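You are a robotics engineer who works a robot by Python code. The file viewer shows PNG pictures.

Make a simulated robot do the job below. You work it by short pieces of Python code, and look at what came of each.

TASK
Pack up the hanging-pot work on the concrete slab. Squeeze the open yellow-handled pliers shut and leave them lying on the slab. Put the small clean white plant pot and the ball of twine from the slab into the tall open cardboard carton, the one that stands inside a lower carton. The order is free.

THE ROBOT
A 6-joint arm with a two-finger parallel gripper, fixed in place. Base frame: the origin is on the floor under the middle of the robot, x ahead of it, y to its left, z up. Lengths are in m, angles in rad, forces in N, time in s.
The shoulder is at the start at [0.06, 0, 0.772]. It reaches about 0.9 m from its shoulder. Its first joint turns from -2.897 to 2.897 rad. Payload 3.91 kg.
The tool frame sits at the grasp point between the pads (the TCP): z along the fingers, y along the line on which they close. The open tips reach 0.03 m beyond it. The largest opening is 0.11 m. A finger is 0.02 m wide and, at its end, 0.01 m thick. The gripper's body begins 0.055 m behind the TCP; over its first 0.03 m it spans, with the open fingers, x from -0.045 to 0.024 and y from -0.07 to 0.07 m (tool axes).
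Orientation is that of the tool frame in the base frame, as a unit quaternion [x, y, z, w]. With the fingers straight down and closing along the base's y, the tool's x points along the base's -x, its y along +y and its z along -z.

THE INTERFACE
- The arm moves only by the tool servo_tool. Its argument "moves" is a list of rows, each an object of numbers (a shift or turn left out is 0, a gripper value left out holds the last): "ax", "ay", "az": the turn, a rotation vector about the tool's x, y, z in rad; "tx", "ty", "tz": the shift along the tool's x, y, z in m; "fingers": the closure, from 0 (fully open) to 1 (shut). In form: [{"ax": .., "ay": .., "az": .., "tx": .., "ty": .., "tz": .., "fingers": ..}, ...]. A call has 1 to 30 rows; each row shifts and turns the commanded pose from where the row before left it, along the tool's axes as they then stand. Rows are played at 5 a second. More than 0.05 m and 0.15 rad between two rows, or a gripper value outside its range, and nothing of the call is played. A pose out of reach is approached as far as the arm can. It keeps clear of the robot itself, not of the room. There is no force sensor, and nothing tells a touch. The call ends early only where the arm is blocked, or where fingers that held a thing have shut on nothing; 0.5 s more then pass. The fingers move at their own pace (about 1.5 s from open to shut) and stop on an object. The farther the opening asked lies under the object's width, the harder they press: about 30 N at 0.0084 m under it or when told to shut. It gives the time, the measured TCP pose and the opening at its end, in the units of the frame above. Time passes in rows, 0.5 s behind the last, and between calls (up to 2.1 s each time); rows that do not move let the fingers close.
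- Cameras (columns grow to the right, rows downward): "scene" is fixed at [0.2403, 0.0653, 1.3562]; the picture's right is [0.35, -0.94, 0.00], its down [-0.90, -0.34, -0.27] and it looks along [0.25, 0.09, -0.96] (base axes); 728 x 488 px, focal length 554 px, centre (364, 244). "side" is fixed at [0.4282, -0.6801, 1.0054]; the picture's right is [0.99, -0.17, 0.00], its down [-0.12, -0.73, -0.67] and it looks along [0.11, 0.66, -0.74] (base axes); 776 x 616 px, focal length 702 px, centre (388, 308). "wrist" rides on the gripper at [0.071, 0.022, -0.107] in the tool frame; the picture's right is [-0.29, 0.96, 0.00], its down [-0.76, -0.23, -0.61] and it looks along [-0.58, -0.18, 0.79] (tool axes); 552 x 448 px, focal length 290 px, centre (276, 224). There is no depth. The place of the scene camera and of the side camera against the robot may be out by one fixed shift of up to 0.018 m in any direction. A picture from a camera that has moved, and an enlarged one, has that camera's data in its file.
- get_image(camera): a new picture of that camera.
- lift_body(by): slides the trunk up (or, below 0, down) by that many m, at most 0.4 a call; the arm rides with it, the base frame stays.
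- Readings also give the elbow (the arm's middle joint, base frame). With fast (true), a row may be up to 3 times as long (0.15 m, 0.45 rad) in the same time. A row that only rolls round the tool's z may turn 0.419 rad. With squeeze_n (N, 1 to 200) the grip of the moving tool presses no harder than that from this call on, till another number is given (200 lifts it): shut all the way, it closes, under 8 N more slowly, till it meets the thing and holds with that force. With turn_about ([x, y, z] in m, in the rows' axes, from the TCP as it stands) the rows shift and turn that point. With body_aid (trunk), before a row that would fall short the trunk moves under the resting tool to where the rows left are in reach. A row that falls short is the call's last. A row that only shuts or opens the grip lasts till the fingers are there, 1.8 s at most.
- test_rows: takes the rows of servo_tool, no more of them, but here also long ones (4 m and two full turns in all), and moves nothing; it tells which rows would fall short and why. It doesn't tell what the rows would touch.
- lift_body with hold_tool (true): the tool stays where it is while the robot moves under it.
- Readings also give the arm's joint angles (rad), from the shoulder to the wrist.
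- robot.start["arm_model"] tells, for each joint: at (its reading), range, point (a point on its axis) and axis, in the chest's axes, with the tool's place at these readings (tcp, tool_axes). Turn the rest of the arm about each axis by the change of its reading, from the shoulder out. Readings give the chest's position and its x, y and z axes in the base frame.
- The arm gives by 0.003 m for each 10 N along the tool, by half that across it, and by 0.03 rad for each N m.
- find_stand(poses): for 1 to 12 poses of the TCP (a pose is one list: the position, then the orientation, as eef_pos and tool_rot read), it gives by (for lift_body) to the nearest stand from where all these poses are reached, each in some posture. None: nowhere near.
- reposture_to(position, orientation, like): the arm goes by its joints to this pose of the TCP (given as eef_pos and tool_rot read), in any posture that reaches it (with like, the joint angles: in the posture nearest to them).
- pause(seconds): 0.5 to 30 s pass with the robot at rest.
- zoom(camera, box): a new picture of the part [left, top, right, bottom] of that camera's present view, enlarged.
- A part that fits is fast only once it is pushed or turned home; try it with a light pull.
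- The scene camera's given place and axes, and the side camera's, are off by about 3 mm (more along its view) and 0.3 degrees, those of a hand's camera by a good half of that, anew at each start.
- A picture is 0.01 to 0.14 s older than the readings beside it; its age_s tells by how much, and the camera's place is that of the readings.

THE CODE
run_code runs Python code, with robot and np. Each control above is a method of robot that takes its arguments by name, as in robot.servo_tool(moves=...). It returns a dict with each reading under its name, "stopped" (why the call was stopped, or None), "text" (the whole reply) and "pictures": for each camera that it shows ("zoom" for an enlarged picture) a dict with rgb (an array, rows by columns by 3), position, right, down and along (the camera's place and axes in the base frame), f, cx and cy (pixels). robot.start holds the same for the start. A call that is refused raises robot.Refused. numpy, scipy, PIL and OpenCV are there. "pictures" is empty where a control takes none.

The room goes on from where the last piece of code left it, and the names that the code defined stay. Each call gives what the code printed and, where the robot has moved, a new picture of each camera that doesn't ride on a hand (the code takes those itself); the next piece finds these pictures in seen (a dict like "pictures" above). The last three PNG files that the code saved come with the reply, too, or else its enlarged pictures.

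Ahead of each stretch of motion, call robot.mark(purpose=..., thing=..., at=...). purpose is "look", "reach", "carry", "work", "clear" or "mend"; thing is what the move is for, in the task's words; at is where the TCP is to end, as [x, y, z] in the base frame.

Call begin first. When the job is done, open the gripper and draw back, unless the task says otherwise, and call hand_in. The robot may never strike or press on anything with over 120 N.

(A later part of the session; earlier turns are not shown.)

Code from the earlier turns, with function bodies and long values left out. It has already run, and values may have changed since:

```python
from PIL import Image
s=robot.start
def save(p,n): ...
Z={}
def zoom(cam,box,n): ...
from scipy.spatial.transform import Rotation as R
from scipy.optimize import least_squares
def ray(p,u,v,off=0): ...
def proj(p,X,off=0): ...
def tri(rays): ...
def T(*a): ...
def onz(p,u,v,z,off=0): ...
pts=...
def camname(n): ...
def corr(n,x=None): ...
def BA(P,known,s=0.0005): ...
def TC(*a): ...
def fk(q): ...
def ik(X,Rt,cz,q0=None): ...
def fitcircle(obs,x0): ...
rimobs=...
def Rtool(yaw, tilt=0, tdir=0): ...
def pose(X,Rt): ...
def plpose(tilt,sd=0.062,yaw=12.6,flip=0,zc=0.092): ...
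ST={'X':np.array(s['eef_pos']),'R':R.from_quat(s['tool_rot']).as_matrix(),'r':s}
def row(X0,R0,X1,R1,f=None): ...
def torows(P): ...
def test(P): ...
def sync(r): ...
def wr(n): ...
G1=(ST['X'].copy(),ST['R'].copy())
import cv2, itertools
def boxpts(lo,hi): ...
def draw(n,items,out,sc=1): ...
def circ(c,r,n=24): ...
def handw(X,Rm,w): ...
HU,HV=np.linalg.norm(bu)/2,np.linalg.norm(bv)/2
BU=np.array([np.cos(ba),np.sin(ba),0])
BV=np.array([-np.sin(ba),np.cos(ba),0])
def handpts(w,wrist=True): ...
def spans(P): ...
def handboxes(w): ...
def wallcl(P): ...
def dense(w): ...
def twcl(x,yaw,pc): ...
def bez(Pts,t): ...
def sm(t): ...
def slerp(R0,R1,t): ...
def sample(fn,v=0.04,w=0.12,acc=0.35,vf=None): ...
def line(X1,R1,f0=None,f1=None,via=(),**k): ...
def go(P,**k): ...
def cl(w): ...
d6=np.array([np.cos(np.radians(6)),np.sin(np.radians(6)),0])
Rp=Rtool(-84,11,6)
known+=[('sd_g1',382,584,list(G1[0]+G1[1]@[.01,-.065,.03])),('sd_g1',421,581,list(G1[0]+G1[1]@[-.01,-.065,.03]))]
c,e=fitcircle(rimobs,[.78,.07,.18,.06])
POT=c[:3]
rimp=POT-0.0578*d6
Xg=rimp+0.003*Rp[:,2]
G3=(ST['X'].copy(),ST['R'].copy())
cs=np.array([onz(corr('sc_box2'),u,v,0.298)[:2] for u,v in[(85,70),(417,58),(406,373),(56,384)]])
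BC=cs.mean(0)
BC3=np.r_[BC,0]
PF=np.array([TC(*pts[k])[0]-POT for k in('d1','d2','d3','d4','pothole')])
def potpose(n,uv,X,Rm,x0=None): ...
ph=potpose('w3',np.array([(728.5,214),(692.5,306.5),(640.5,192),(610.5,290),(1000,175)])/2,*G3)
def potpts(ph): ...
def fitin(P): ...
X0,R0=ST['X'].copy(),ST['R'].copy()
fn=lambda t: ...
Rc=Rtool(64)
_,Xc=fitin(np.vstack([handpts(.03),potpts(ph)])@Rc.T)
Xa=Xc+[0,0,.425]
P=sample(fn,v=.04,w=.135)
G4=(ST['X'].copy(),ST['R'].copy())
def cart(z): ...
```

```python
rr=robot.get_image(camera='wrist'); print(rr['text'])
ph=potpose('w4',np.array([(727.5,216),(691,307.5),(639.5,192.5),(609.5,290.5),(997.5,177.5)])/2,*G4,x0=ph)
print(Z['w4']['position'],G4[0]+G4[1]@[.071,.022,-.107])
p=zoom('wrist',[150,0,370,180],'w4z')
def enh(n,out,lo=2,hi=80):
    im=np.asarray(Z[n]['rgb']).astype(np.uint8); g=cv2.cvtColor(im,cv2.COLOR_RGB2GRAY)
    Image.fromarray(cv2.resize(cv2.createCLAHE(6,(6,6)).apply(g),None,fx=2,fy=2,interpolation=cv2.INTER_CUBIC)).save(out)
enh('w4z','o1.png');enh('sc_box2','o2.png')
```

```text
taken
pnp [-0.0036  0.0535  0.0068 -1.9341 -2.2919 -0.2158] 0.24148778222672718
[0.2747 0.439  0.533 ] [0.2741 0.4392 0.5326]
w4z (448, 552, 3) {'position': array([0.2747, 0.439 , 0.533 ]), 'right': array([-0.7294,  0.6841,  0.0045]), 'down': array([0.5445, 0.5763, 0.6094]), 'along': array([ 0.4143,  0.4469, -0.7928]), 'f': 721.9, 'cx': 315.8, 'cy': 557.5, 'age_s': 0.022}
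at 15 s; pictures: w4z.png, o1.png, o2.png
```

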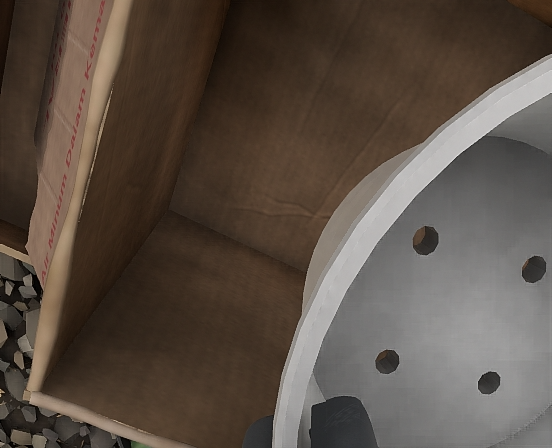

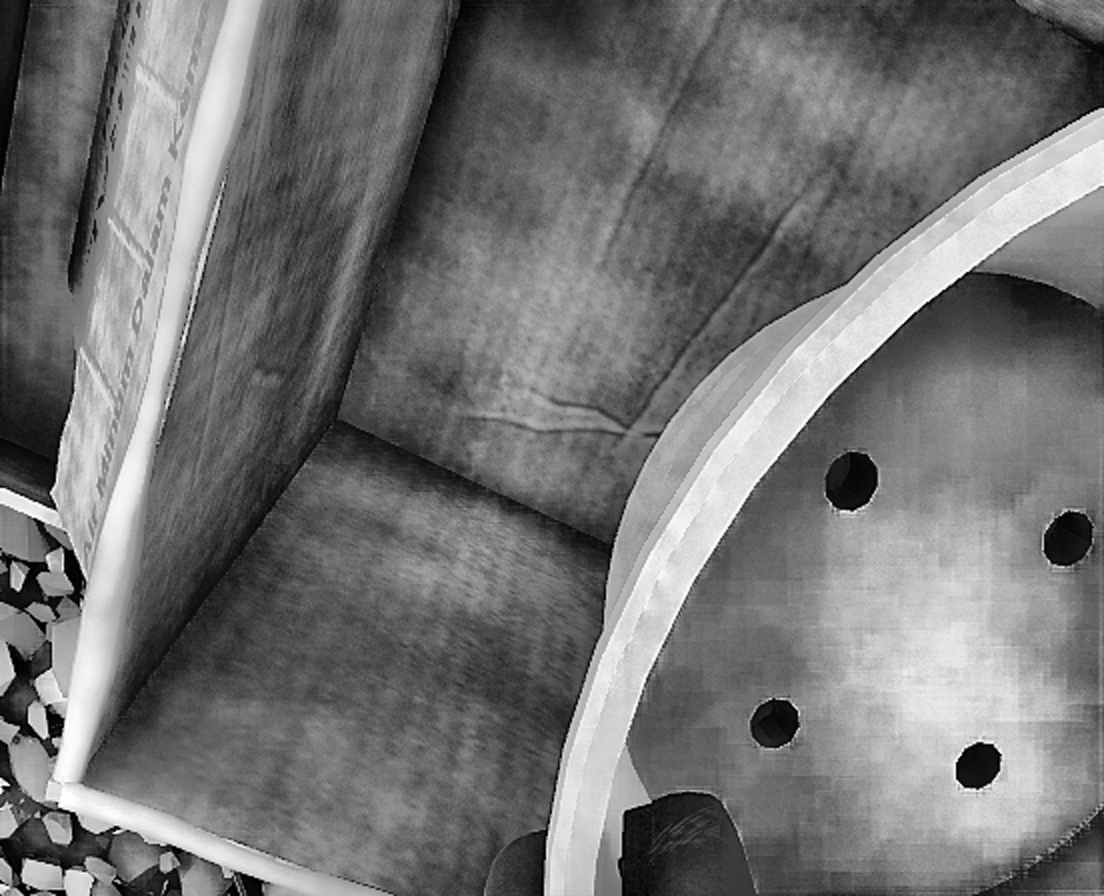

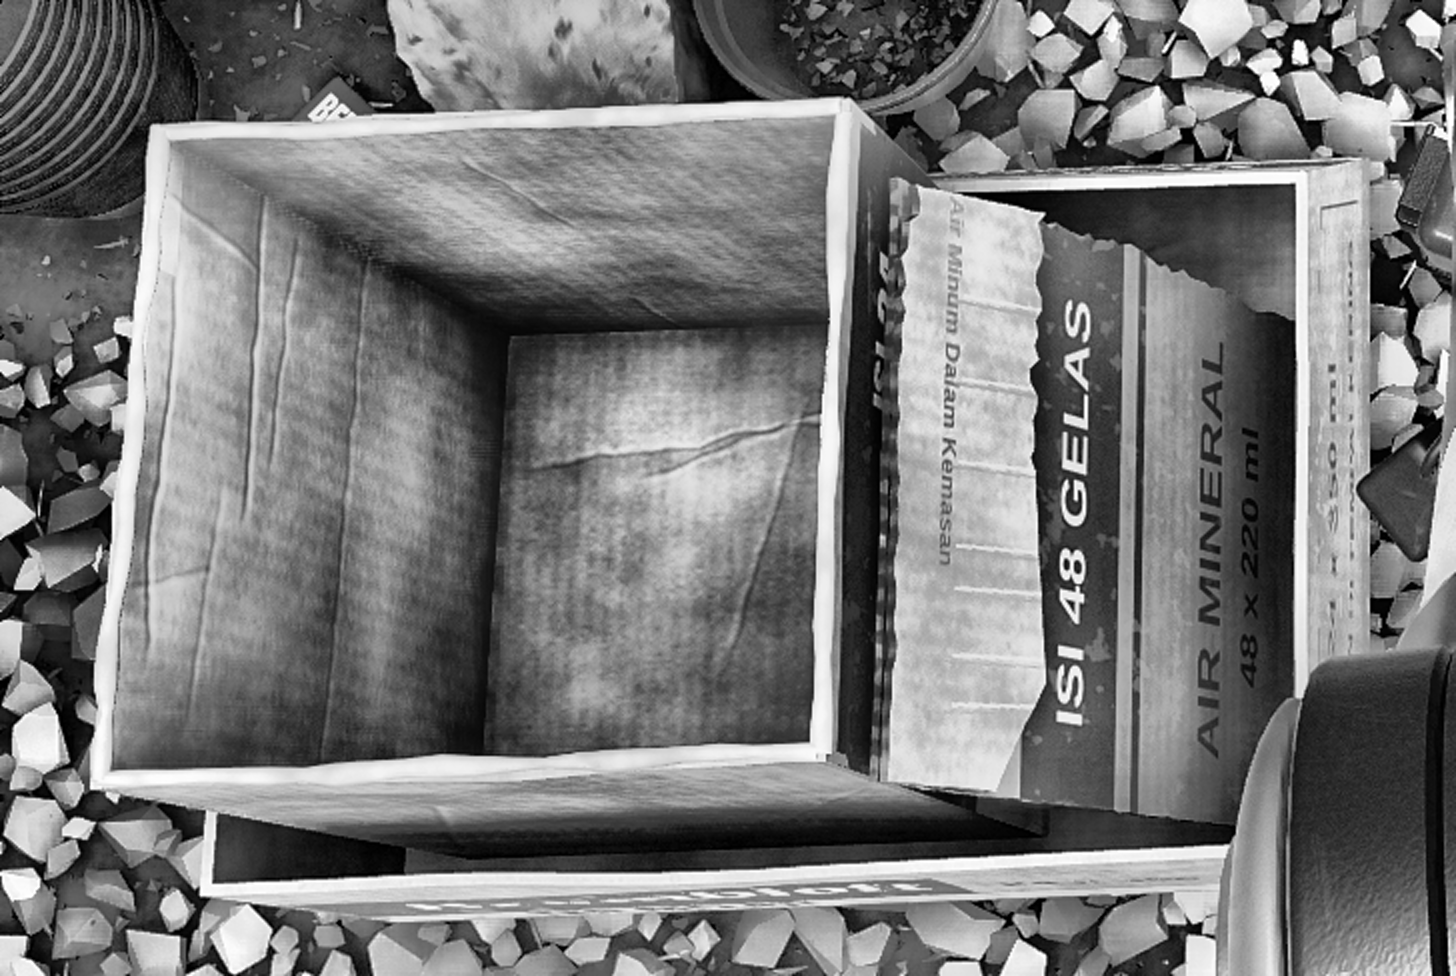

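```python
print(TC(('sc_box2',801/2,426/2),('w4z',630/2,430/2)))
def uv(X): return np.array([(X-BC3)@BU,(X-BC3)@BV,X[2]])
print(HU,HV)
for z in(0,.01,.02,.03): print(uv(onz(corr('w4z'),339/2,420/2,z)),uv(onz(corr('w4z'),1060/2,27/2,z)),uv(onz(corr('sc_box2'),254.5,168,z)))
X,e=TC(('sc_box2',837/2,116/2),('w4z',82/2,783/2));print(uv(X),e)
for z in (.3,.2,.15,.11):
    q,e,J=ik(Xc+[0,0,z],Rc,.5628,ST['r']['joint angles']); el,wc=J[3],J[5]
    rimp_=np.vstack([np.linspace(cart(.3)[i],cart(.3)[(i+1)%4],30) for i in range(4)])
    a,b=J[4],wc; t=np.clip((rimp_-a)@(b-a)/((b-a)@(b-a)),-.5,1); dd=np.linalg.norm(rimp_-(a+t[:,None]*(b-a)),axis=1)
    print(z,q,wc,'forearm axis to rim',dd.min())
```

```text
(array([ 0.3505,  0.5229, -0.0008]), [0.0023, 0.0023])
0.0912560574795378 0.09743616107779059
[ 0.0985 -0.0977  0.    ] [-0.0901  0.0653  0.    ] [0.0953 0.1025 0.    ]
[ 0.0958 -0.0969  0.01  ] [-0.0892  0.063   0.01  ] [0.093  0.0989 0.01  ]
[ 0.0932 -0.0961  0.02  ] [-0.0883  0.0608  0.02  ] [0.0908 0.0952 0.02  ]
[ 0.0905 -0.0952  0.03  ] [-0.0874  0.0585  0.03  ] [0.0886 0.0916 0.03  ]
[ 0.0914 -0.0976  0.299 ] [0.0014, 0.0014]
0.3 [-1.0862  1.1474  0.      1.1223  0.      0.8717 -0.0309] [0.3204 0.4933 0.505 ] forearm axis to rim 0.21703676693079185
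0.2 [-1.0862  1.3646  0.      1.0261 -0.      0.7507 -0.0309] [0.3204 0.4933 0.405 ] forearm axis to rim 0.1269020151067369
0.15 [-1.0862  1.4844  0.      0.943  -0.      0.714  -0.0309] [0.3204 0.4933 0.355 ] forearm axis to rim 0.09002050739533086
0.11 [-1.0862  1.5862  0.      0.8571 -0.      0.6981 -0.0309] [0.3204 0.4933 0.315 ] forearm axis to rim 0.0728241428844892
at 15 s; pictures: none, as the robot has not moved
```

```python
_,Xc=fitin(np.vstack([handpts(.03),potpts(ph)])@Rc.T)
P=line(Xc+[0,0,.15],Rc,via=[Xc+[0,0,.38],Xc+[0,0,.3]],v=.025)
print(test(P)); r=go(P)
wr('w5'); G5=(ST['X'].copy(),ST['R'].copy())
print(wallcl(np.vstack([handpts(.03),potpts(ph)])@G5[1].T+G5[0]))
zoom('side',[100,0,340,230],'sd_c5')
draw('w5',[cart(.01)],'o2.png',2); enh('w5','o1.png')
```

```text
every row is in reach
13 rows; stopped: None | pos [0.3209 0.4928 0.1506] err [ 0.0005 -0.0004  0.0006] rot err [ 0.0015 -0.0062  0.0029] w 0.0028 q [-1.084, 1.475, 0.0, 0.951, -0.002, 0.712, -0.037] chest [-0.002, 0.0009, 0.5628] t 17.5
[0.0157 0.0154 0.0175 0.0163]
sd_c5 (616, 776, 3) {'position': array([ 0.4282, -0.6801,  1.0054]), 'right': array([ 0.9861, -0.1663,  0.    ]), 'down': array([-0.1234, -0.7317, -0.6704]), 'along': array([ 0.1115,  0.661 , -0.742 ]), 'f': 1881.3, 'cx': 837.9, 'cy': 824.9, 'age_s': 0.02}
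at 17 s; pictures: scene, side, sd_c5.png, o2.png, o1.png
```

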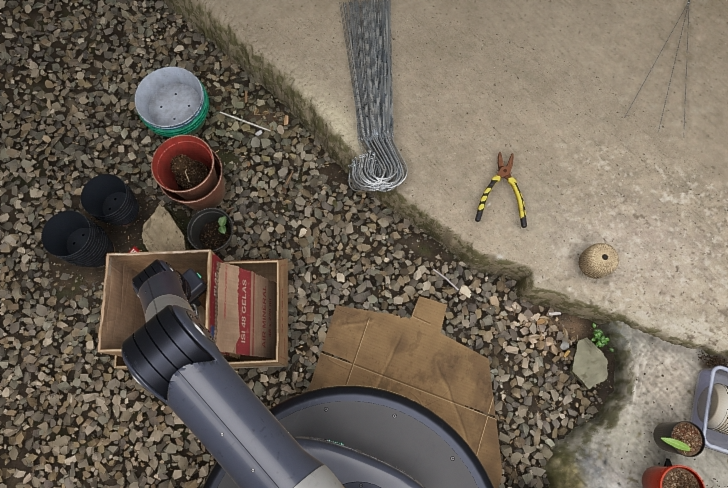

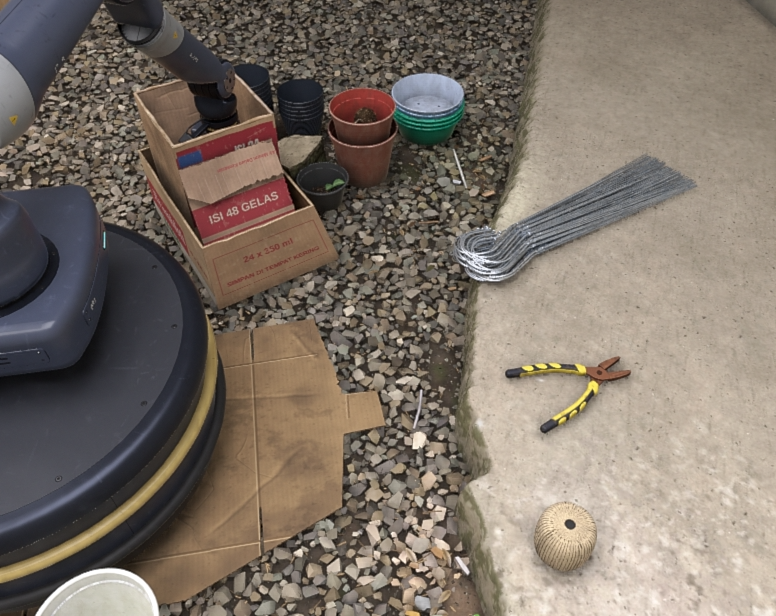

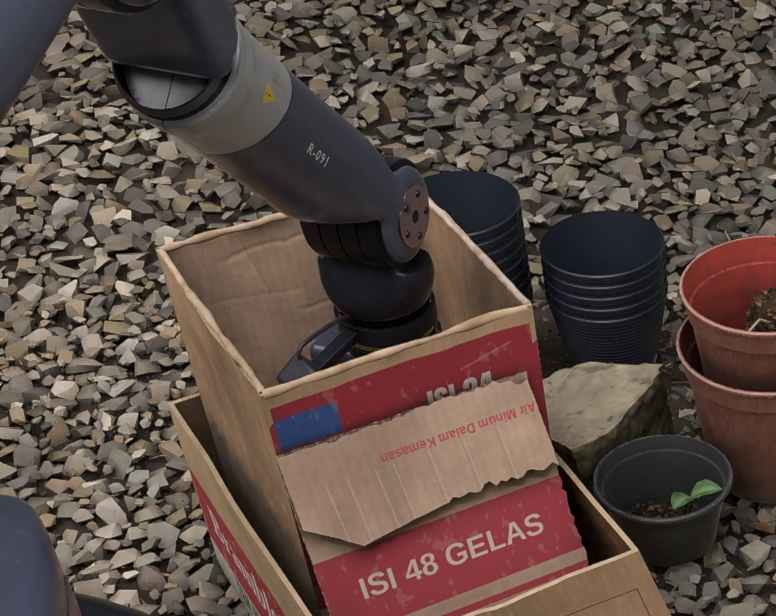

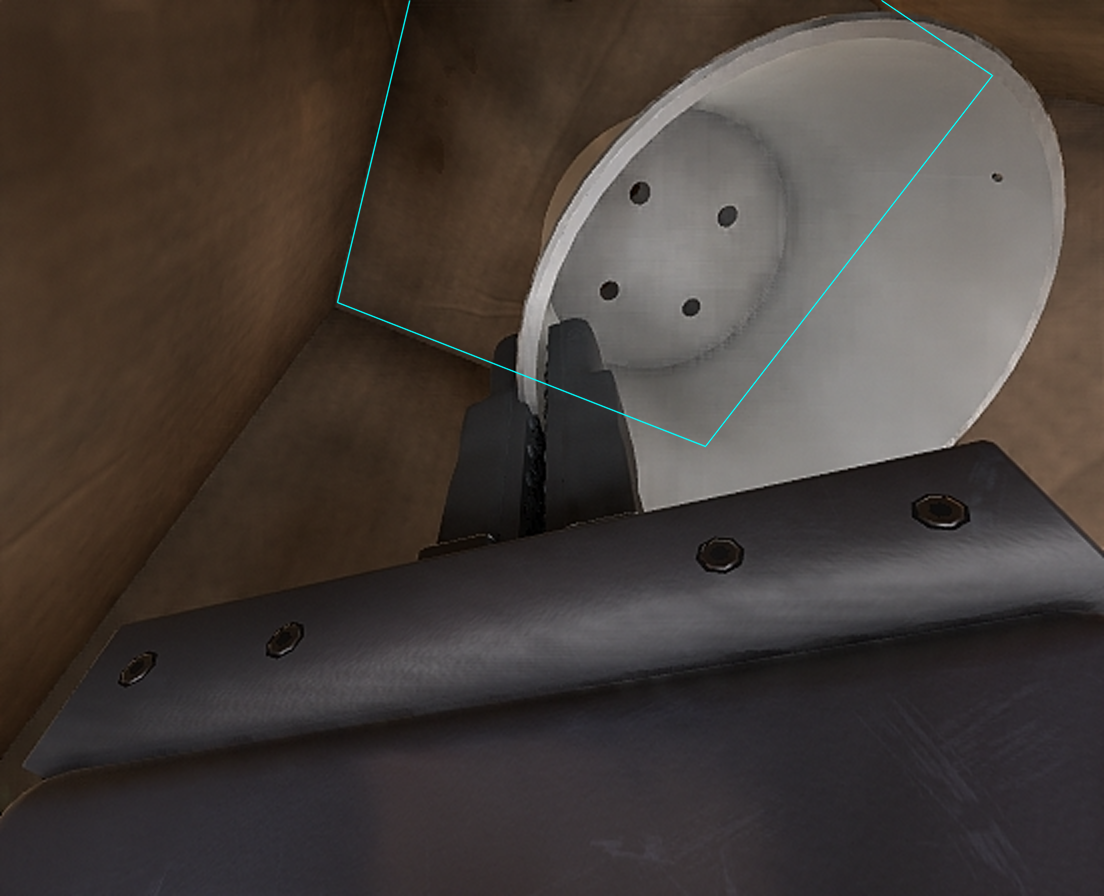

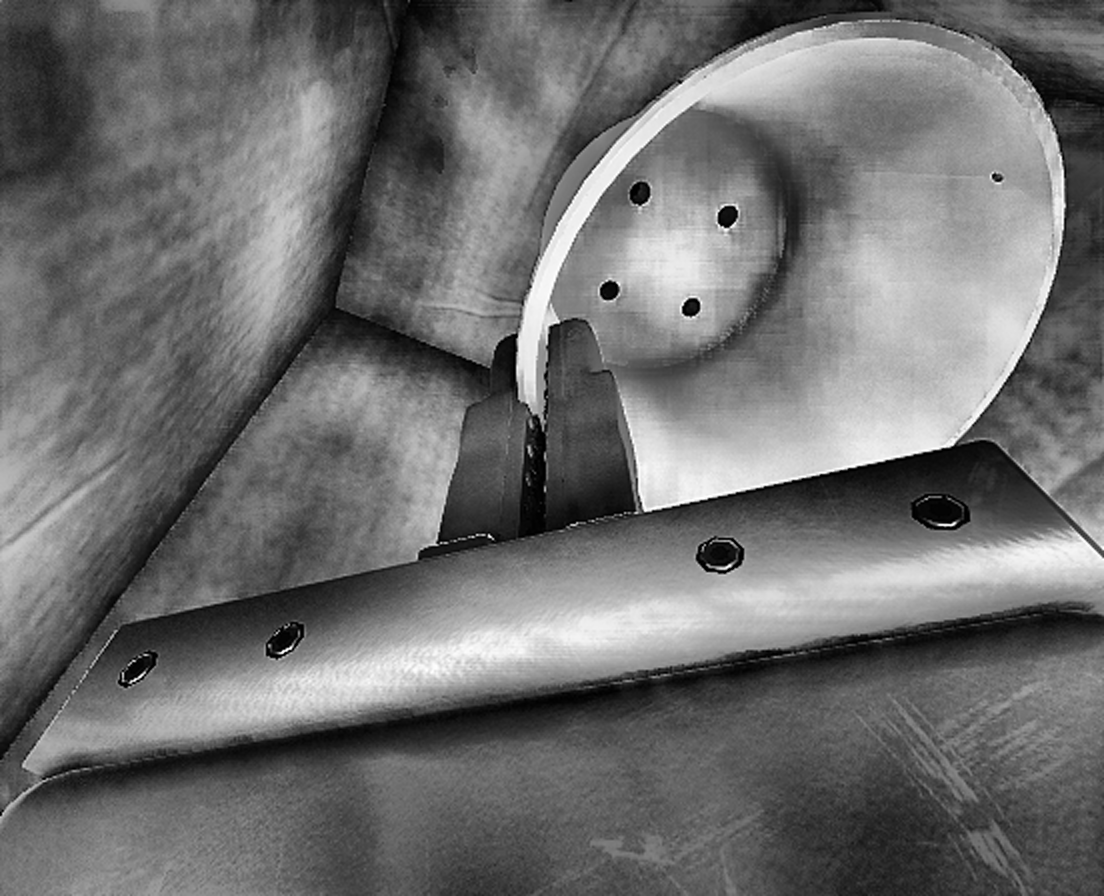

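```python
X,e=TC(('w4z',339/2,420/2),('w5',336/2,307/2));print(uv(X),e)
WR=boxpts([-.02,-.046,-.225],[.02,.046,-.18])
for al in (0,4,6,8,10):
  for yaw in (62,64,66):
    Rt=Rtool(yaw,al,yaw+90); W=np.vstack([handpts(.03),WR,potpts(ph)])@Rt.T
    c,Xq=fitin(W); pa=Rt@R.from_rotvec(ph[3:]).as_matrix()[:,2]
    print(al,yaw,np.round(c,4),Xq,'low',round(W[:,2].min(),4),'pot tilt',np.degrees(np.arccos(pa[2])).round(1))
```

```text
[ 0.0972 -0.0978  0.0043] [0.0005, 0.0005]
0 62 [0.0158 0.0159] [0.3214 0.4934 0.    ] low -0.103 pot tilt 11.3
0 64 [0.0158 0.0168] [0.3204 0.4932 0.    ] low -0.103 pot tilt 11.3
0 66 [0.0159 0.0178] [0.3194 0.493  0.    ] low -0.103 pot tilt 11.3
4 62 [0.016  0.0128] [0.3161 0.4938 0.    ] low -0.0975 pot tilt 7.3
4 64 [0.0147 0.0138] [0.3162 0.494  0.    ] low -0.0975 pot tilt 7.3
4 66 [0.0134 0.0148] [0.3163 0.4942 0.    ] low -0.0975 pot tilt 7.3
6 62 [0.0149 0.0113] [0.3147 0.4945 0.    ] low -0.0946 pot tilt 5.3
6 64 [0.0135 0.0124] [0.3148 0.4947 0.    ] low -0.0946 pot tilt 5.3
6 66 [0.0122 0.0135] [0.3148 0.4948 0.    ] low -0.0946 pot tilt 5.3
8 62 [0.0134 0.009 ] [0.3125 0.496  0.    ] low -0.0915 pot tilt 3.3
8 64 [0.0118 0.0102] [0.3125 0.496  0.    ] low -0.0915 pot tilt 3.3
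8 66 [0.0104 0.0114] [0.3125 0.4959 0.    ] low -0.0915 pot tilt 3.3
10 62 [0.011  0.0061] [0.3092 0.4978 0.    ] low -0.0884 pot tilt 1.4
10 64 [0.0094 0.0073] [0.3091 0.4976 0.    ] low -0.0884 pot tilt 1.4
10 66 [0.0078 0.0087] [0.309  0.4975 0.    ] low -0.0884 pot tilt 1.4
at 17 s; pictures: none, as the robot has not moved
```

```python
Rd=Rtool(65,8,155); Xd=np.array([0.3125,0.496,0.0995])
P=line(Xd,Rd,v=.014); r=go(P)
wr('w6')
robot.mark(purpose='clear',thing='small white plant pot',at=[0.316,0.497,0.38])
r=go([(ST['X'],ST['R'],cl(.028))])
wr('w7'); G7=(ST['X'].copy(),ST['R'].copy())
zoom('side',[100,0,340,230],'sd_c7')
```

```text
6 rows; stopped: None | pos [0.3123 0.497  0.1011] err [-0.0002  0.001   0.0016] rot err [ 0.0018  0.0051 -0.004 ] w 0.0028 q [-1.045, 1.609, 0.0, 0.831, 0.225, 0.728, -0.255] chest [-0.002, 0.0008, 0.5629] t 19.0
1 rows; stopped: None | pos [0.3124 0.4959 0.0979] err [ 0.0001 -0.0011 -0.0032] rot err [0. 0. 0.] w 0.0277 q [-1.045, 1.613, 0.0, 0.831, 0.225, 0.726, -0.255] chest [-0.002, 0.0008, 0.5628] t 19.8
sd_c7 (616, 776, 3) {'position': array([ 0.4282, -0.6801,  1.0054]), 'right': array([ 0.9861, -0.1663,  0.    ]), 'down': array([-0.1234, -0.7317, -0.6704]), 'along': array([ 0.1115,  0.661 , -0.742 ]), 'f': 1881.3, 'cx': 837.9, 'cy': 824.9, 'age_s': 0.03}
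at 20 s; pictures: scene, side, w6.png, w7.png, sd_c7.png
```

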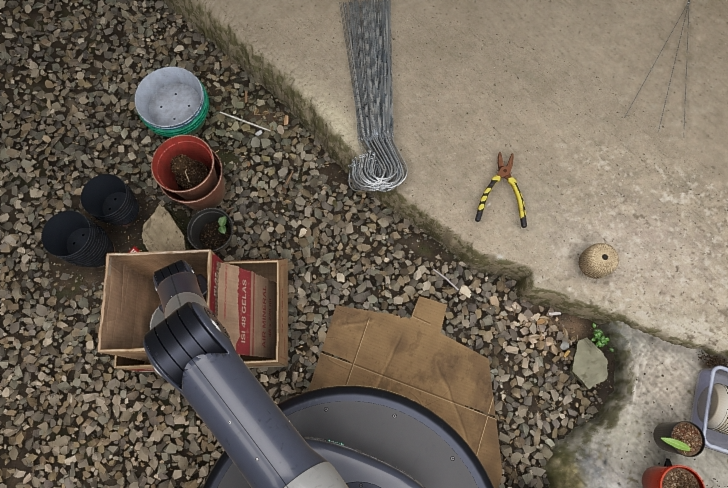

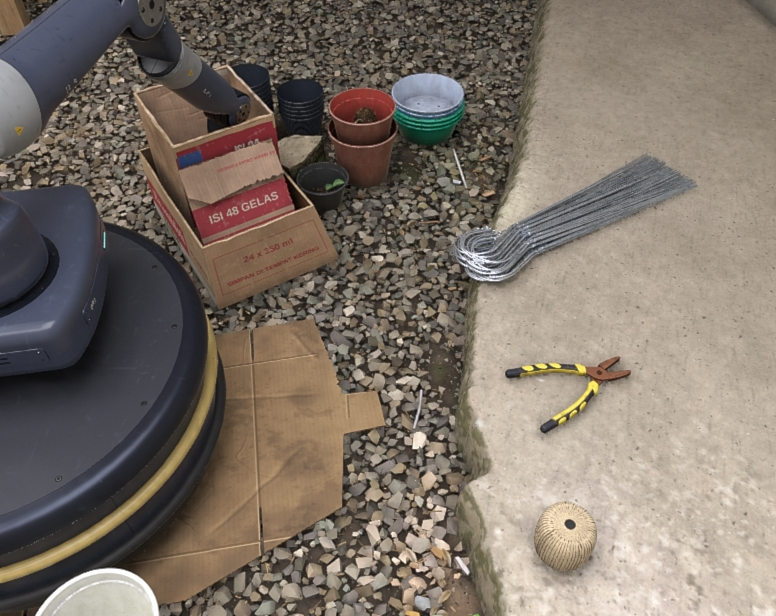

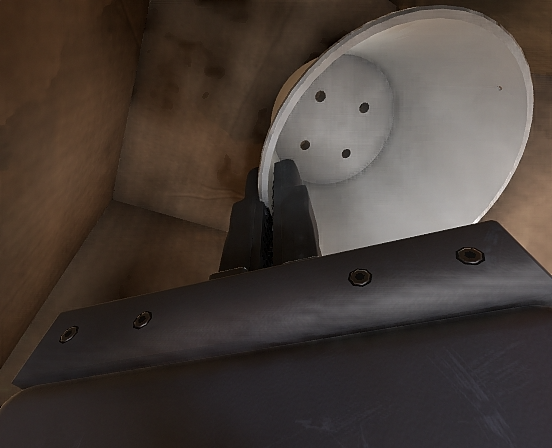

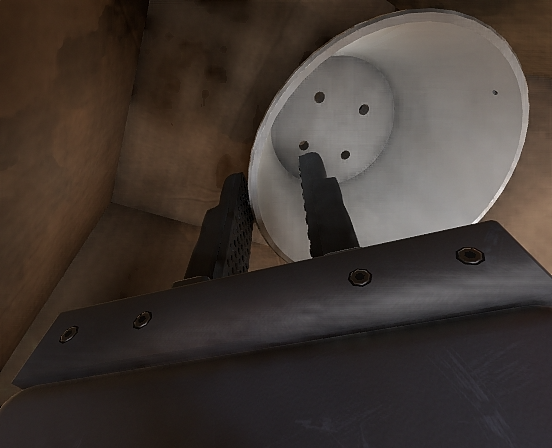

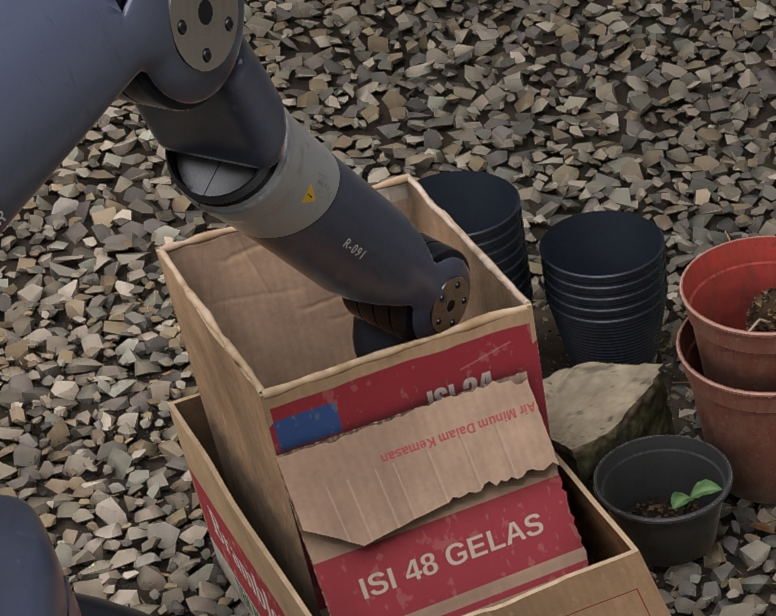

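```python
ph7=potpose('w7',np.array([(363.7,109.3),(345.3,154.5),(319.7,97.3),(303.7,146),(495.3,92.3)]),*G7,x0=ph)
POT2=G7[1]@ph7[:3]+G7[0]; print(POT2,uv(POT2),G7[1]@R.from_rotvec(ph7[3:]).as_matrix()[:,2])
c,e=fitcircle({'w7':[(248,180),(529,110),(435,9),(300,62),(500,195),(270,245)]},[.27,.52,.10,.0605]) if False else (None,None)
L=[(248,180),(529,110),(435,9),(302,62),(500,195),(270,245)]
rr=least_squares(lambda x:[np.linalg.norm(onz(corr('w7'),u,v,x[2])[:2]-x[:2])-.0607 for u,v in L],POT2);print(rr.x,rr.fun)
X0,R0=ST['X'].copy(),ST['R'].copy(); d155=np.array([np.cos(np.radians(155)),np.sin(np.radians(155)),0])
Xo=np.array([0.312,0.503,0.365]); Ro=Rtool(65)
fn=lambda t:(bez([X0,X0-0.011*d155+[0,0,.04],X0-0.004*d155+[0,0,.12],Xo-[0,0,.1],Xo],t),slerp(R0,Ro,1-(1-min(t*2,1))**2))
for t in np.linspace(0,1,21):
    X,Rm=fn(t); D=dense(.028)@Rm.T+X; rad=np.linalg.norm(D[:,:2]-POT2[:2],axis=1); m=D[:,2]<POT2[2]+.002
    gap=np.abs(rad[m]-(0.058-0.19*(POT2[2]-D[m,2]))).min() if m.any() else 9
    print(X,wallcl(np.vstack([handpts(.03),WR])@Rm.T+X).min().round(4) if X[2]<.34 else '',round(gap,4))
```

```text
pnp [-0.0022  0.0512  0.0069 -1.9486 -2.3147 -0.178 ] 0.3953940136642302
[0.2666 0.5199 0.0985] [-0.0192  0.0237  0.0985] [-0.0105  0.0156  0.9998]
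[0.2675 0.5184 0.0993] [ 0.0001 -0.0003 -0.0005  0.0006  0.0005 -0.0005]
[0.3124 0.4959 0.0979] 0.0098 0.008
[0.3142 0.4951 0.1065] 0.0125 0.0091
[0.3155 0.4945 0.116 ] 0.0131 0.0098
[0.3164 0.4941 0.1264] 0.0138 0.0103
[0.317  0.4939 0.1374] 0.0146 9
[0.3174 0.4939 0.149 ] 0.0153 9
[0.3174 0.4941 0.1609] 0.0158 9
[0.3173 0.4945 0.1732] 0.015 9
[0.317  0.495  0.1857] 0.0144 9
[0.3166 0.4956 0.1984] 0.0177 9
[0.3161 0.4963 0.2114] 0.018 9
[0.3156 0.4971 0.2245] 0.0182 9
[0.315  0.498  0.2379] 0.0184 9
[0.3144 0.4989 0.2515] 0.0186 9
[0.3139 0.4997 0.2656] 0.0465 9
[0.3133 0.5006 0.2801] 0.0466 9
[0.3129 0.5013 0.2952] 0.0467 9
[0.3125 0.502  0.3111] 0.0468 9
[0.3122 0.5025 0.3278] 0.051 9
[0.3121 0.5029 0.3458]  9
[0.312 0.503 0.365]  9
at 20 s; pictures: none, as the robot has not moved
```

```python
Pout=sample(fn,v=.03,vf=lambda t:.014+.022*min(1,t*2.5))
def ortho(n,c,half,z,res=0.0005,yaw=0):
    g=np.arange(-half,half,res); a,b=np.meshgrid(g,-g); ca,sa=np.cos(np.radians(yaw)),np.sin(np.radians(yaw))
    W=np.stack([c[0]+a*ca-b*sa,c[1]+a*sa+b*ca,0*a+z],-1); q=proj(corr(n),W).astype(np.float32)-0.5
    return cv2.remap(np.asarray(Z[n]['rgb']).astype(np.uint8),q[...,0],q[...,1],cv2.INTER_LINEAR)
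def slabz(n1,n2,c,half=.02):
    out=[]
    for z in np.arange(.08,.105,.0005):
        I=[cv2.cvtColor(ortho(n,c,half,z),cv2.COLOR_RGB2GRAY).astype(float) for n in(n1,n2)]
        I=[cv2.GaussianBlur(i,(0,0),1)-cv2.GaussianBlur(i,(0,0),6) for i in I]
        out.append((round(float(np.corrcoef(I[0].ravel(),I[1].ravel())[0,1]),2),round(float(z),4)))
    return max(out)
for c in[(.79,-.09),(.87,-.15),(.86,-.01),(.92,-.12)]: print(c,slabz('sc_pl','sd_pl',c))
for c in[(.79,-.28),(.69,-.275)]: print(c,slabz('sc_tw','sd_tw',c,.012))
piv=TC(*pts['pivot'])[0][:2]; mid=(TC(*pts['hL'])[0][:2]+TC(*pts['hR'])[0][:2])/2
ax=(piv-mid)/np.linalg.norm(piv-mid); lat=np.array([-ax[1],ax[0]]); PY=np.degrees(np.arctan2(ax[1],ax[0]));print(piv,PY)
ims=[]
for n in('sc_pl','sd_pl','w_pot'):
    im=np.ascontiguousarray(ortho(n,piv-.04*ax,.11,.099,yaw=PY))
    for sg in(1,-1): cv2.rectangle(im,(220-int(.029/.0005),220-sg*110),(220-int(.015/.0005),220-sg*130),(0,255,255),1)
    cv2.line(im,(0,220),(440,220),(0,255,255),1); ims.append(im)
Image.fromarray(np.hstack(ims)).save('o1.png')
```

```text
(0.79, -0.09) (0.91, 0.0925)
(0.87, -0.15) (0.94, 0.093)
(0.86, -0.01) (0.9, 0.0925)
(0.92, -0.12) (0.94, 0.093)
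(0.79, -0.28) (0.41, 0.093)
(0.69, -0.275) (0.93, 0.093)
[ 0.8849 -0.07  ] 12.54879816609876
at 20 s; pictures: o1.png
```

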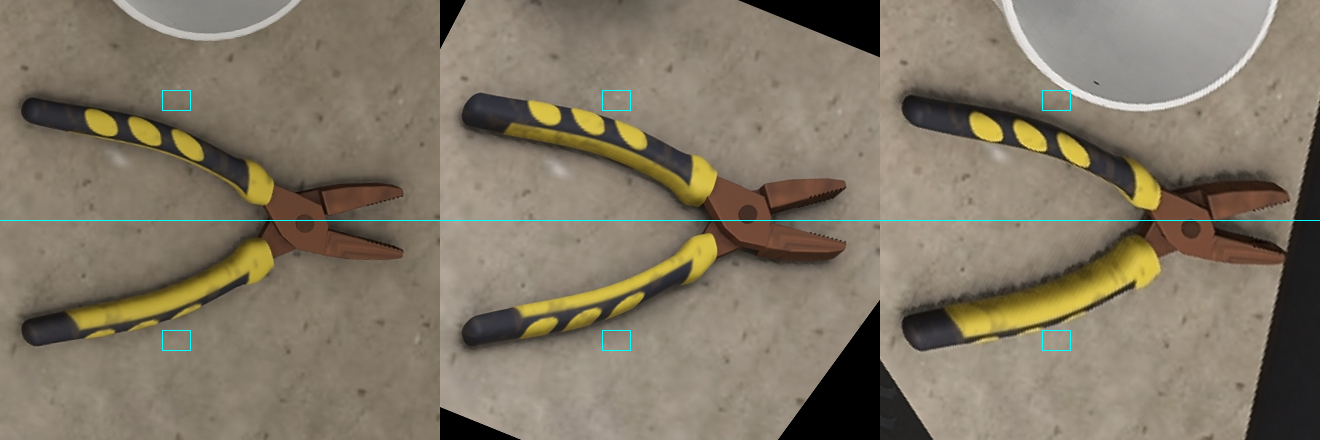

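```python
Xg,Rg=plpose(45,sd=.061,yaw=PY,zc=.095); Xpre=Xg+np.r_[-.014*ax,.04]; print(Xg,Xpre)
def mk(Xs,Rs):
    def fn2(t):
        X=bez([Xs,Xs+[.05,-.02,.05],[.68,.27,.40],Xpre+[-.03,0,.11],Xpre],t)
        yaw=65+(PY-65)*sm(t*1.15); tilt=45*sm(t)**1.1
        az=np.degrees(np.arctan2(X[1],X[0]-.06)); td=az+(PY-np.degrees(np.arctan2(Xpre[1],Xpre[0]-.06)))*sm(t*1.1)
        Rm=Rtool(yaw,tilt,td); Rm=R.from_rotvec((1-sm(t*5))*R.from_matrix(Rs@Rtool(65).T).as_rotvec()).as_matrix()@Rm
        return X,Rm,cl(.028)*(1-sm((t-.15)/.55))
    return sample(fn2,v=.044,w=.12)
Pt=mk(Xo,Ro); q=ST['r']['joint angles']
for p in Pt+[(Xg,Rg)]:
    q,e,J=ik(p[0],p[1],.5628,q); print(p[0],q,round(e,4))
print(len(Pout),len(Pt)); print(test([Pout[-1]]+Pt+[(Xg,Rg)]))
```

```text
[ 0.8115 -0.0863  0.1233] [ 0.7978 -0.0894  0.1633]
[0.3232 0.4976 0.3727] [-1.0853  1.0201  0.      1.1168  0.      1.0021 -0.0431] 0.0
[0.3472 0.483  0.3812] [-1.0352  0.997   0.      1.1337  0.0002  0.9947 -0.0646] 0.0
[0.3811 0.4589 0.3868] [-0.9606  0.9704  0.      1.1686  0.0016  0.9578 -0.0872] 0.0
[0.4139 0.4327 0.3885] [-0.8846  0.9502  0.      1.205   0.0051  0.9077 -0.1074] 0.0
[0.4455 0.405  0.3879] [-0.8077  0.9366  0.      1.2383  0.0113  0.8509 -0.128 ] 0.0
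[0.4759 0.3761 0.3855] [-0.7304  0.9295  0.      1.2667  0.0211  0.7903 -0.1506] 0.0
[0.5053 0.3463 0.3816] [-0.653   0.9291  0.      1.289   0.0358  0.7277 -0.1769] 0.0
[0.5334 0.3156 0.3763] [-0.5759  0.9354  0.      1.3046  0.0567  0.6643 -0.2085] 0.0
[0.5605 0.2842 0.3698] [-0.4995  0.9486  0.      1.3128  0.0858  0.6013 -0.2472] 0.0
[0.5865 0.252  0.3622] [-0.4242  0.9686  0.      1.3133  0.1256  0.5398 -0.2958] 0.0
[0.6114 0.2194 0.3534] [-0.3503  0.9952  0.      1.3055  0.1794  0.4811 -0.3576] 0.0
[0.6352 0.1862 0.3434] [-0.2783  1.0286  0.      1.2891  0.2513  0.4267 -0.4365] 0.0
[0.6578 0.1526 0.3322] [-0.2084  1.0686  0.      1.2636  0.3454  0.3785 -0.5371] 0.0
[0.6794 0.1188 0.3197] [-0.1411  1.1152  0.      1.2282  0.4647  0.3386 -0.6624] 0.0
[0.6998 0.0848 0.3059] [-0.0765  1.1687  0.      1.1822  0.6079  0.309  -0.8116] 0.0
[0.7191 0.0508 0.2904] [-0.015   1.2295  0.      1.1244  0.7658  0.2912 -0.9762] 0.0
[0.7372 0.0171 0.2731] [ 0.0428  1.2983  0.      1.0533  0.9212  0.2853 -1.14  ] 0.0
[ 0.7541 -0.0159  0.2533] [ 0.0964  1.3766  0.      0.9661  1.0538  0.2892 -1.2844] 0.0
[ 0.7699 -0.0472  0.2301] [ 0.1442  1.4675  0.      0.8582  1.146   0.2993 -1.3953] 0.0
[ 0.7844 -0.0745  0.2018] [ 0.1825  1.5768  0.      0.7206  1.1788  0.3111 -1.4539] 0.0
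[ 0.7937 -0.0873  0.1772] [ 0.1987  1.6704  0.      0.5961  1.1427  0.3216 -1.4269] 0.0
[ 0.7978 -0.0894  0.1633] [ 0.2004  1.7231  0.      0.5228  1.0955  0.3299 -1.3782] 0.0
[ 0.8115 -0.0863  0.1233] [ 0.1912  1.9124  0.      0.2237  0.8464  0.3862 -1.1067] 0.0
11 22
every row is in reach
at 20 s; pictures: scene, side
```

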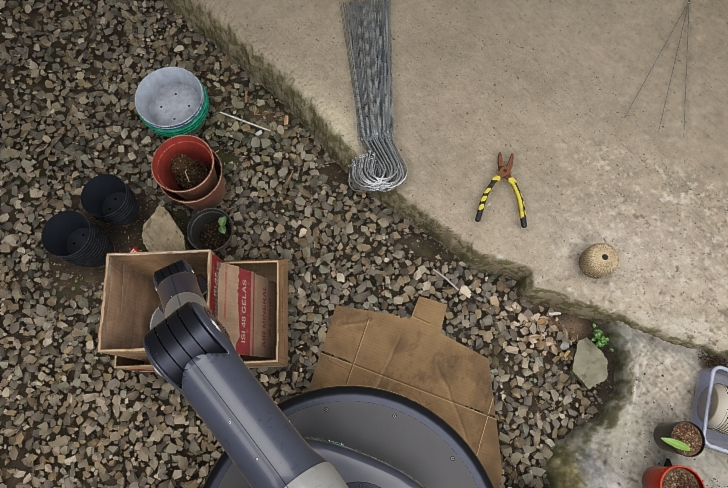

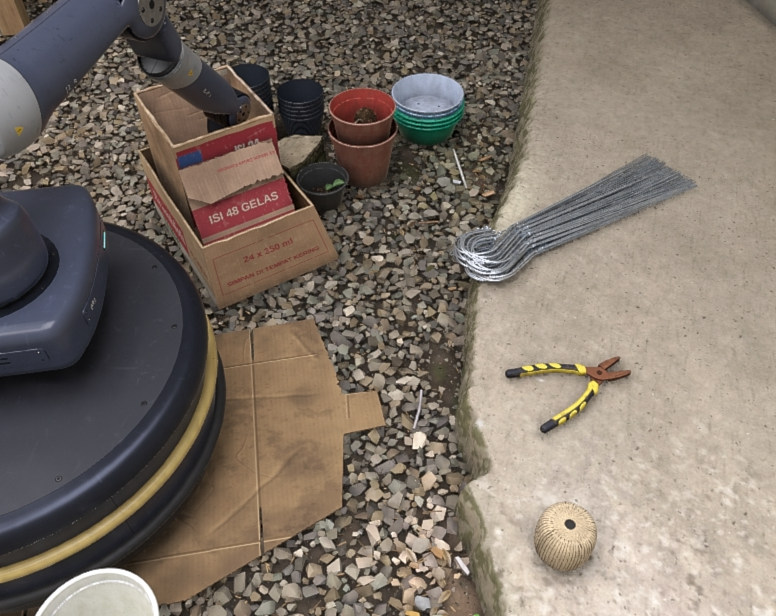

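```python
r=go(Pout); wr('w8'); G8=(ST['X'].copy(),ST['R'].copy())
assert r['stopped'] is None and ST['X'][2]>.355
robot.mark(purpose='reach',thing='yellow-handled pliers',at=[float(v) for v in Xg])
r=go(mk(ST['X'].copy(),ST['R'].copy()))
wr('w9'); G9=(ST['X'].copy(),ST['R'].copy())
zoom('side',[440,280,660,460],'sd_9')
draw('w8',[cart(.298),circ(POT2,.0606,48)],'o1.png',2)
draw('w9',[circ(np.r_[piv,.105],.004),circ(TC(*pts['hL'])[0],.007),circ(TC(*pts['hR'])[0],.007)],'o2.png',2)
```

```text
11 rows; stopped: None | pos [0.3111 0.5035 0.3673] err [-0.0009  0.0005  0.0023] rot err [-0.0034 -0.0022 -0.0001] w 0.0277 q [-1.105, 1.03, 0.0, 1.108, 0.002, 1.007, -0.031] chest [-0.002, 0.0008, 0.5628] t 22.4
22 rows; stopped: None | pos [ 0.7996 -0.0865  0.1617] err [ 0.0018  0.0029 -0.0016] rot err [-0.0003 -0.0014  0.002 ] w 0.1084 q [0.197, 1.728, 0.0, 0.508, 1.061, 0.335, -1.342] chest [-0.0015, 0.0001, 0.5628] t 27.7
sd_9 (616, 776, 3) {'position': array([ 0.4282, -0.6801,  1.0054]), 'right': array([ 0.9861, -0.1663,  0.    ]), 'down': array([-0.1234, -0.7317, -0.6704]), 'along': array([ 0.1115,  0.661 , -0.742 ]), 'f': 2403.9, 'cx': -166.4, 'cy': 95.8, 'age_s': 0.041}
at 28 s; pictures: scene, side, sd_9.png, o1.png, o2.png
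```

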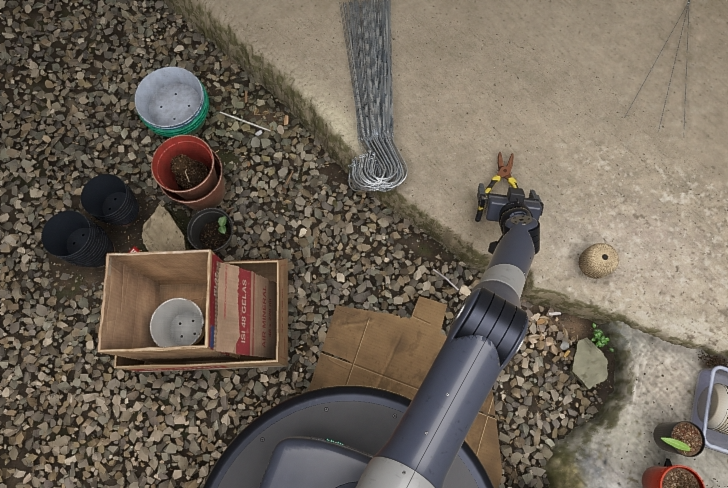

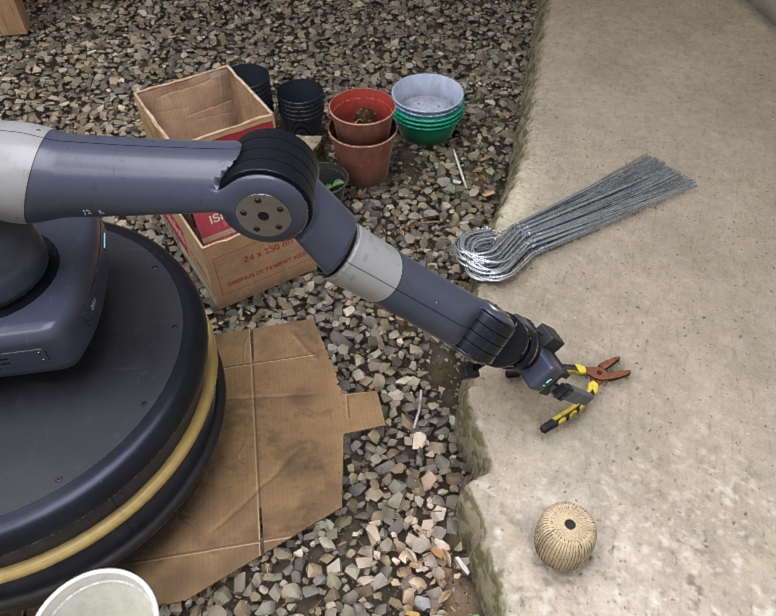

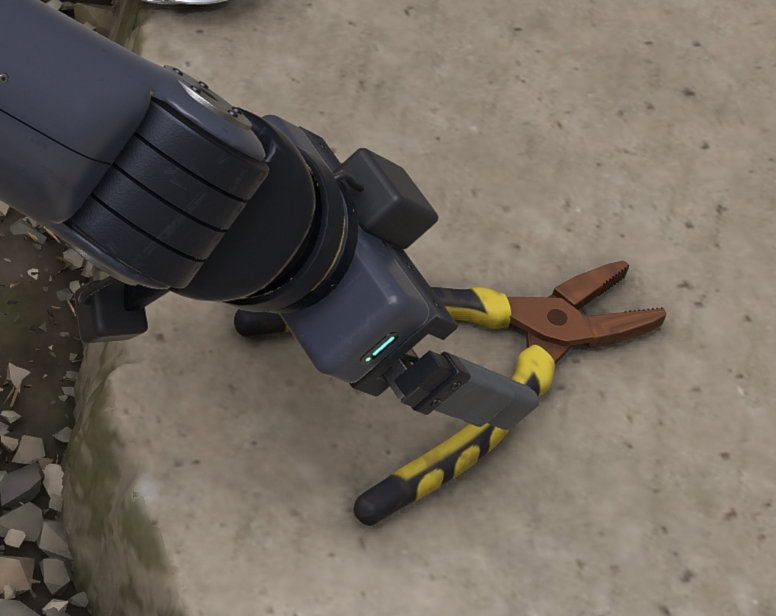

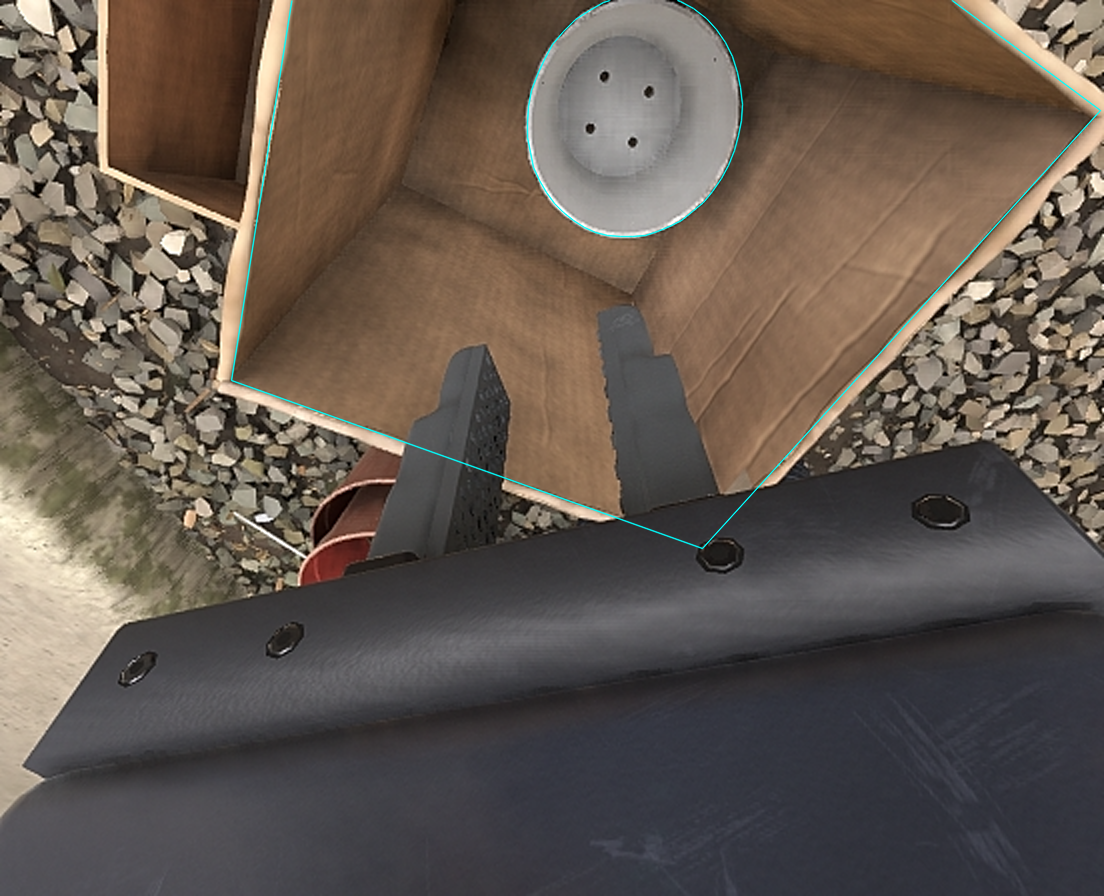

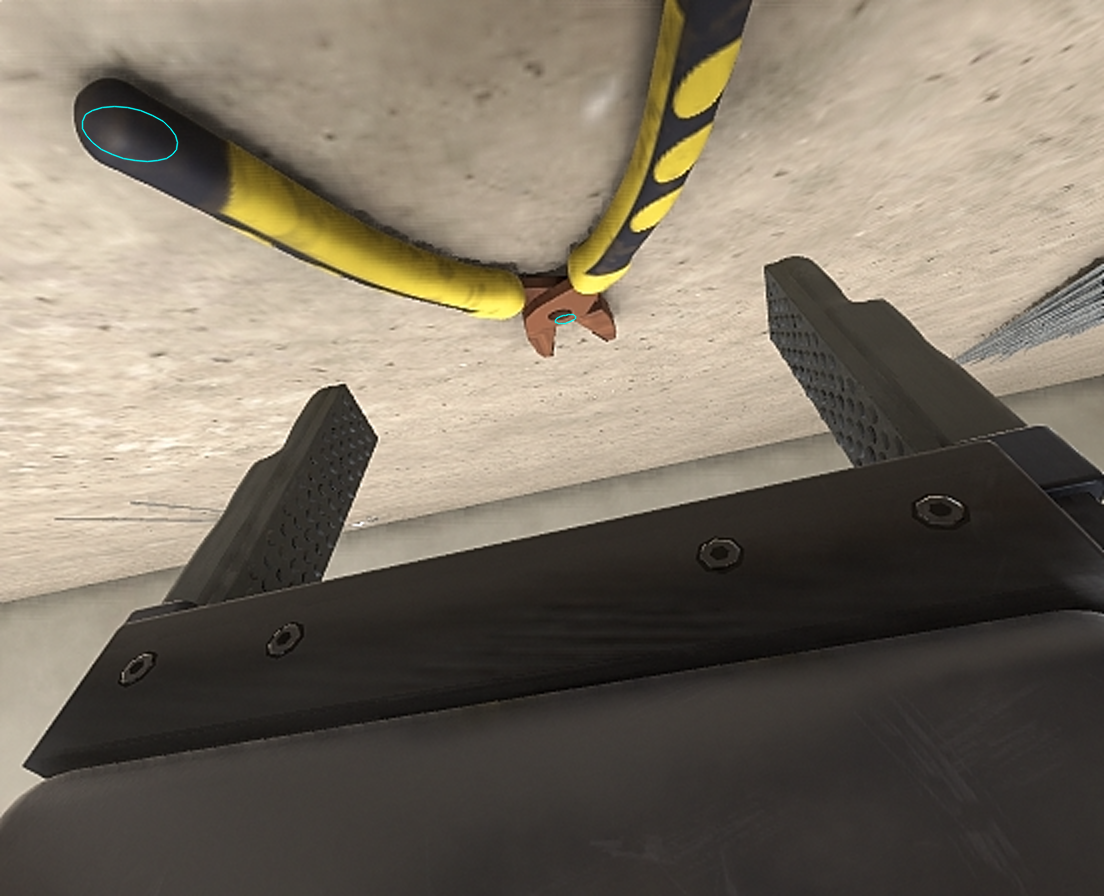

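```python
p0=s['pictures']['wrist']; R00=R.from_quat(s['tool_rot']).as_matrix()
cA=R00.T@np.array([p0['right'],p0['down'],p0['along']]).T; cP=R00.T@(p0['position']-np.array(s['eef_pos']))
def now():
    p=robot.get_image(camera='wrist')['pictures']['wrist']; A=np.array([p['right'],p['down'],p['along']]).T
    Rm=R.from_matrix(A@cA.T).as_matrix(); return p['position']-Rm@cP,Rm
Xn,Rn=now(); print(Xn,ST['X'],R.from_matrix(Rn@ST['R'].T).as_rotvec()); ST['X'],ST['R']=Xn,Rn
Xg2=Xg+[0,0,.0003]
P=line(Xg2,Rg,0,0,via=[Xg+[-.003,0,.02]],v=.011); print(test(P))
r=go(P)
wr('w10'); zoom('side',[480,310,650,450],'sd_10'); zoom('scene',[450,140,560,240],'sc_10')
```

```text
[ 0.7995 -0.0881  0.1621] [ 0.7996 -0.0865  0.1617] [0.0019 0.001  0.0017]
every row is in reach
6 rows; stopped: None | pos [ 0.8111 -0.0861  0.1234] err [-0.0004  0.0002 -0.0002] rot err [-0.0006 -0.0015 -0.0024] w 0.1084 q [0.188, 1.901, 0.0, 0.241, 0.843, 0.379, -1.1] chest [-0.0015, 0.0001, 0.5628] t 29.5
sd_10 (616, 776, 3) {'position': array([ 0.4282, -0.6801,  1.0054]), 'right': array([ 0.9861, -0.1663,  0.    ]), 'down': array([-0.1234, -0.7317, -0.6704]), 'along': array([ 0.1115,  0.661 , -0.742 ]), 'f': 3090.7, 'cx': -390.8, 'cy': -8.8, 'age_s': 0.053}
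sc_10 (488, 728, 3) {'position': array([0.2403, 0.0653, 1.3562]), 'right': array([ 0.3482, -0.9374,  0.    ]), 'down': array([-0.9023, -0.3352, -0.2712]), 'along': array([ 0.2543,  0.0945, -0.9625]), 'f': 2704.8, 'cx': -324.1, 'cy': 507.5, 'age_s': 0.042}
at 29 s; pictures: scene, side, w10.png, sd_10.png, sc_10.png
```

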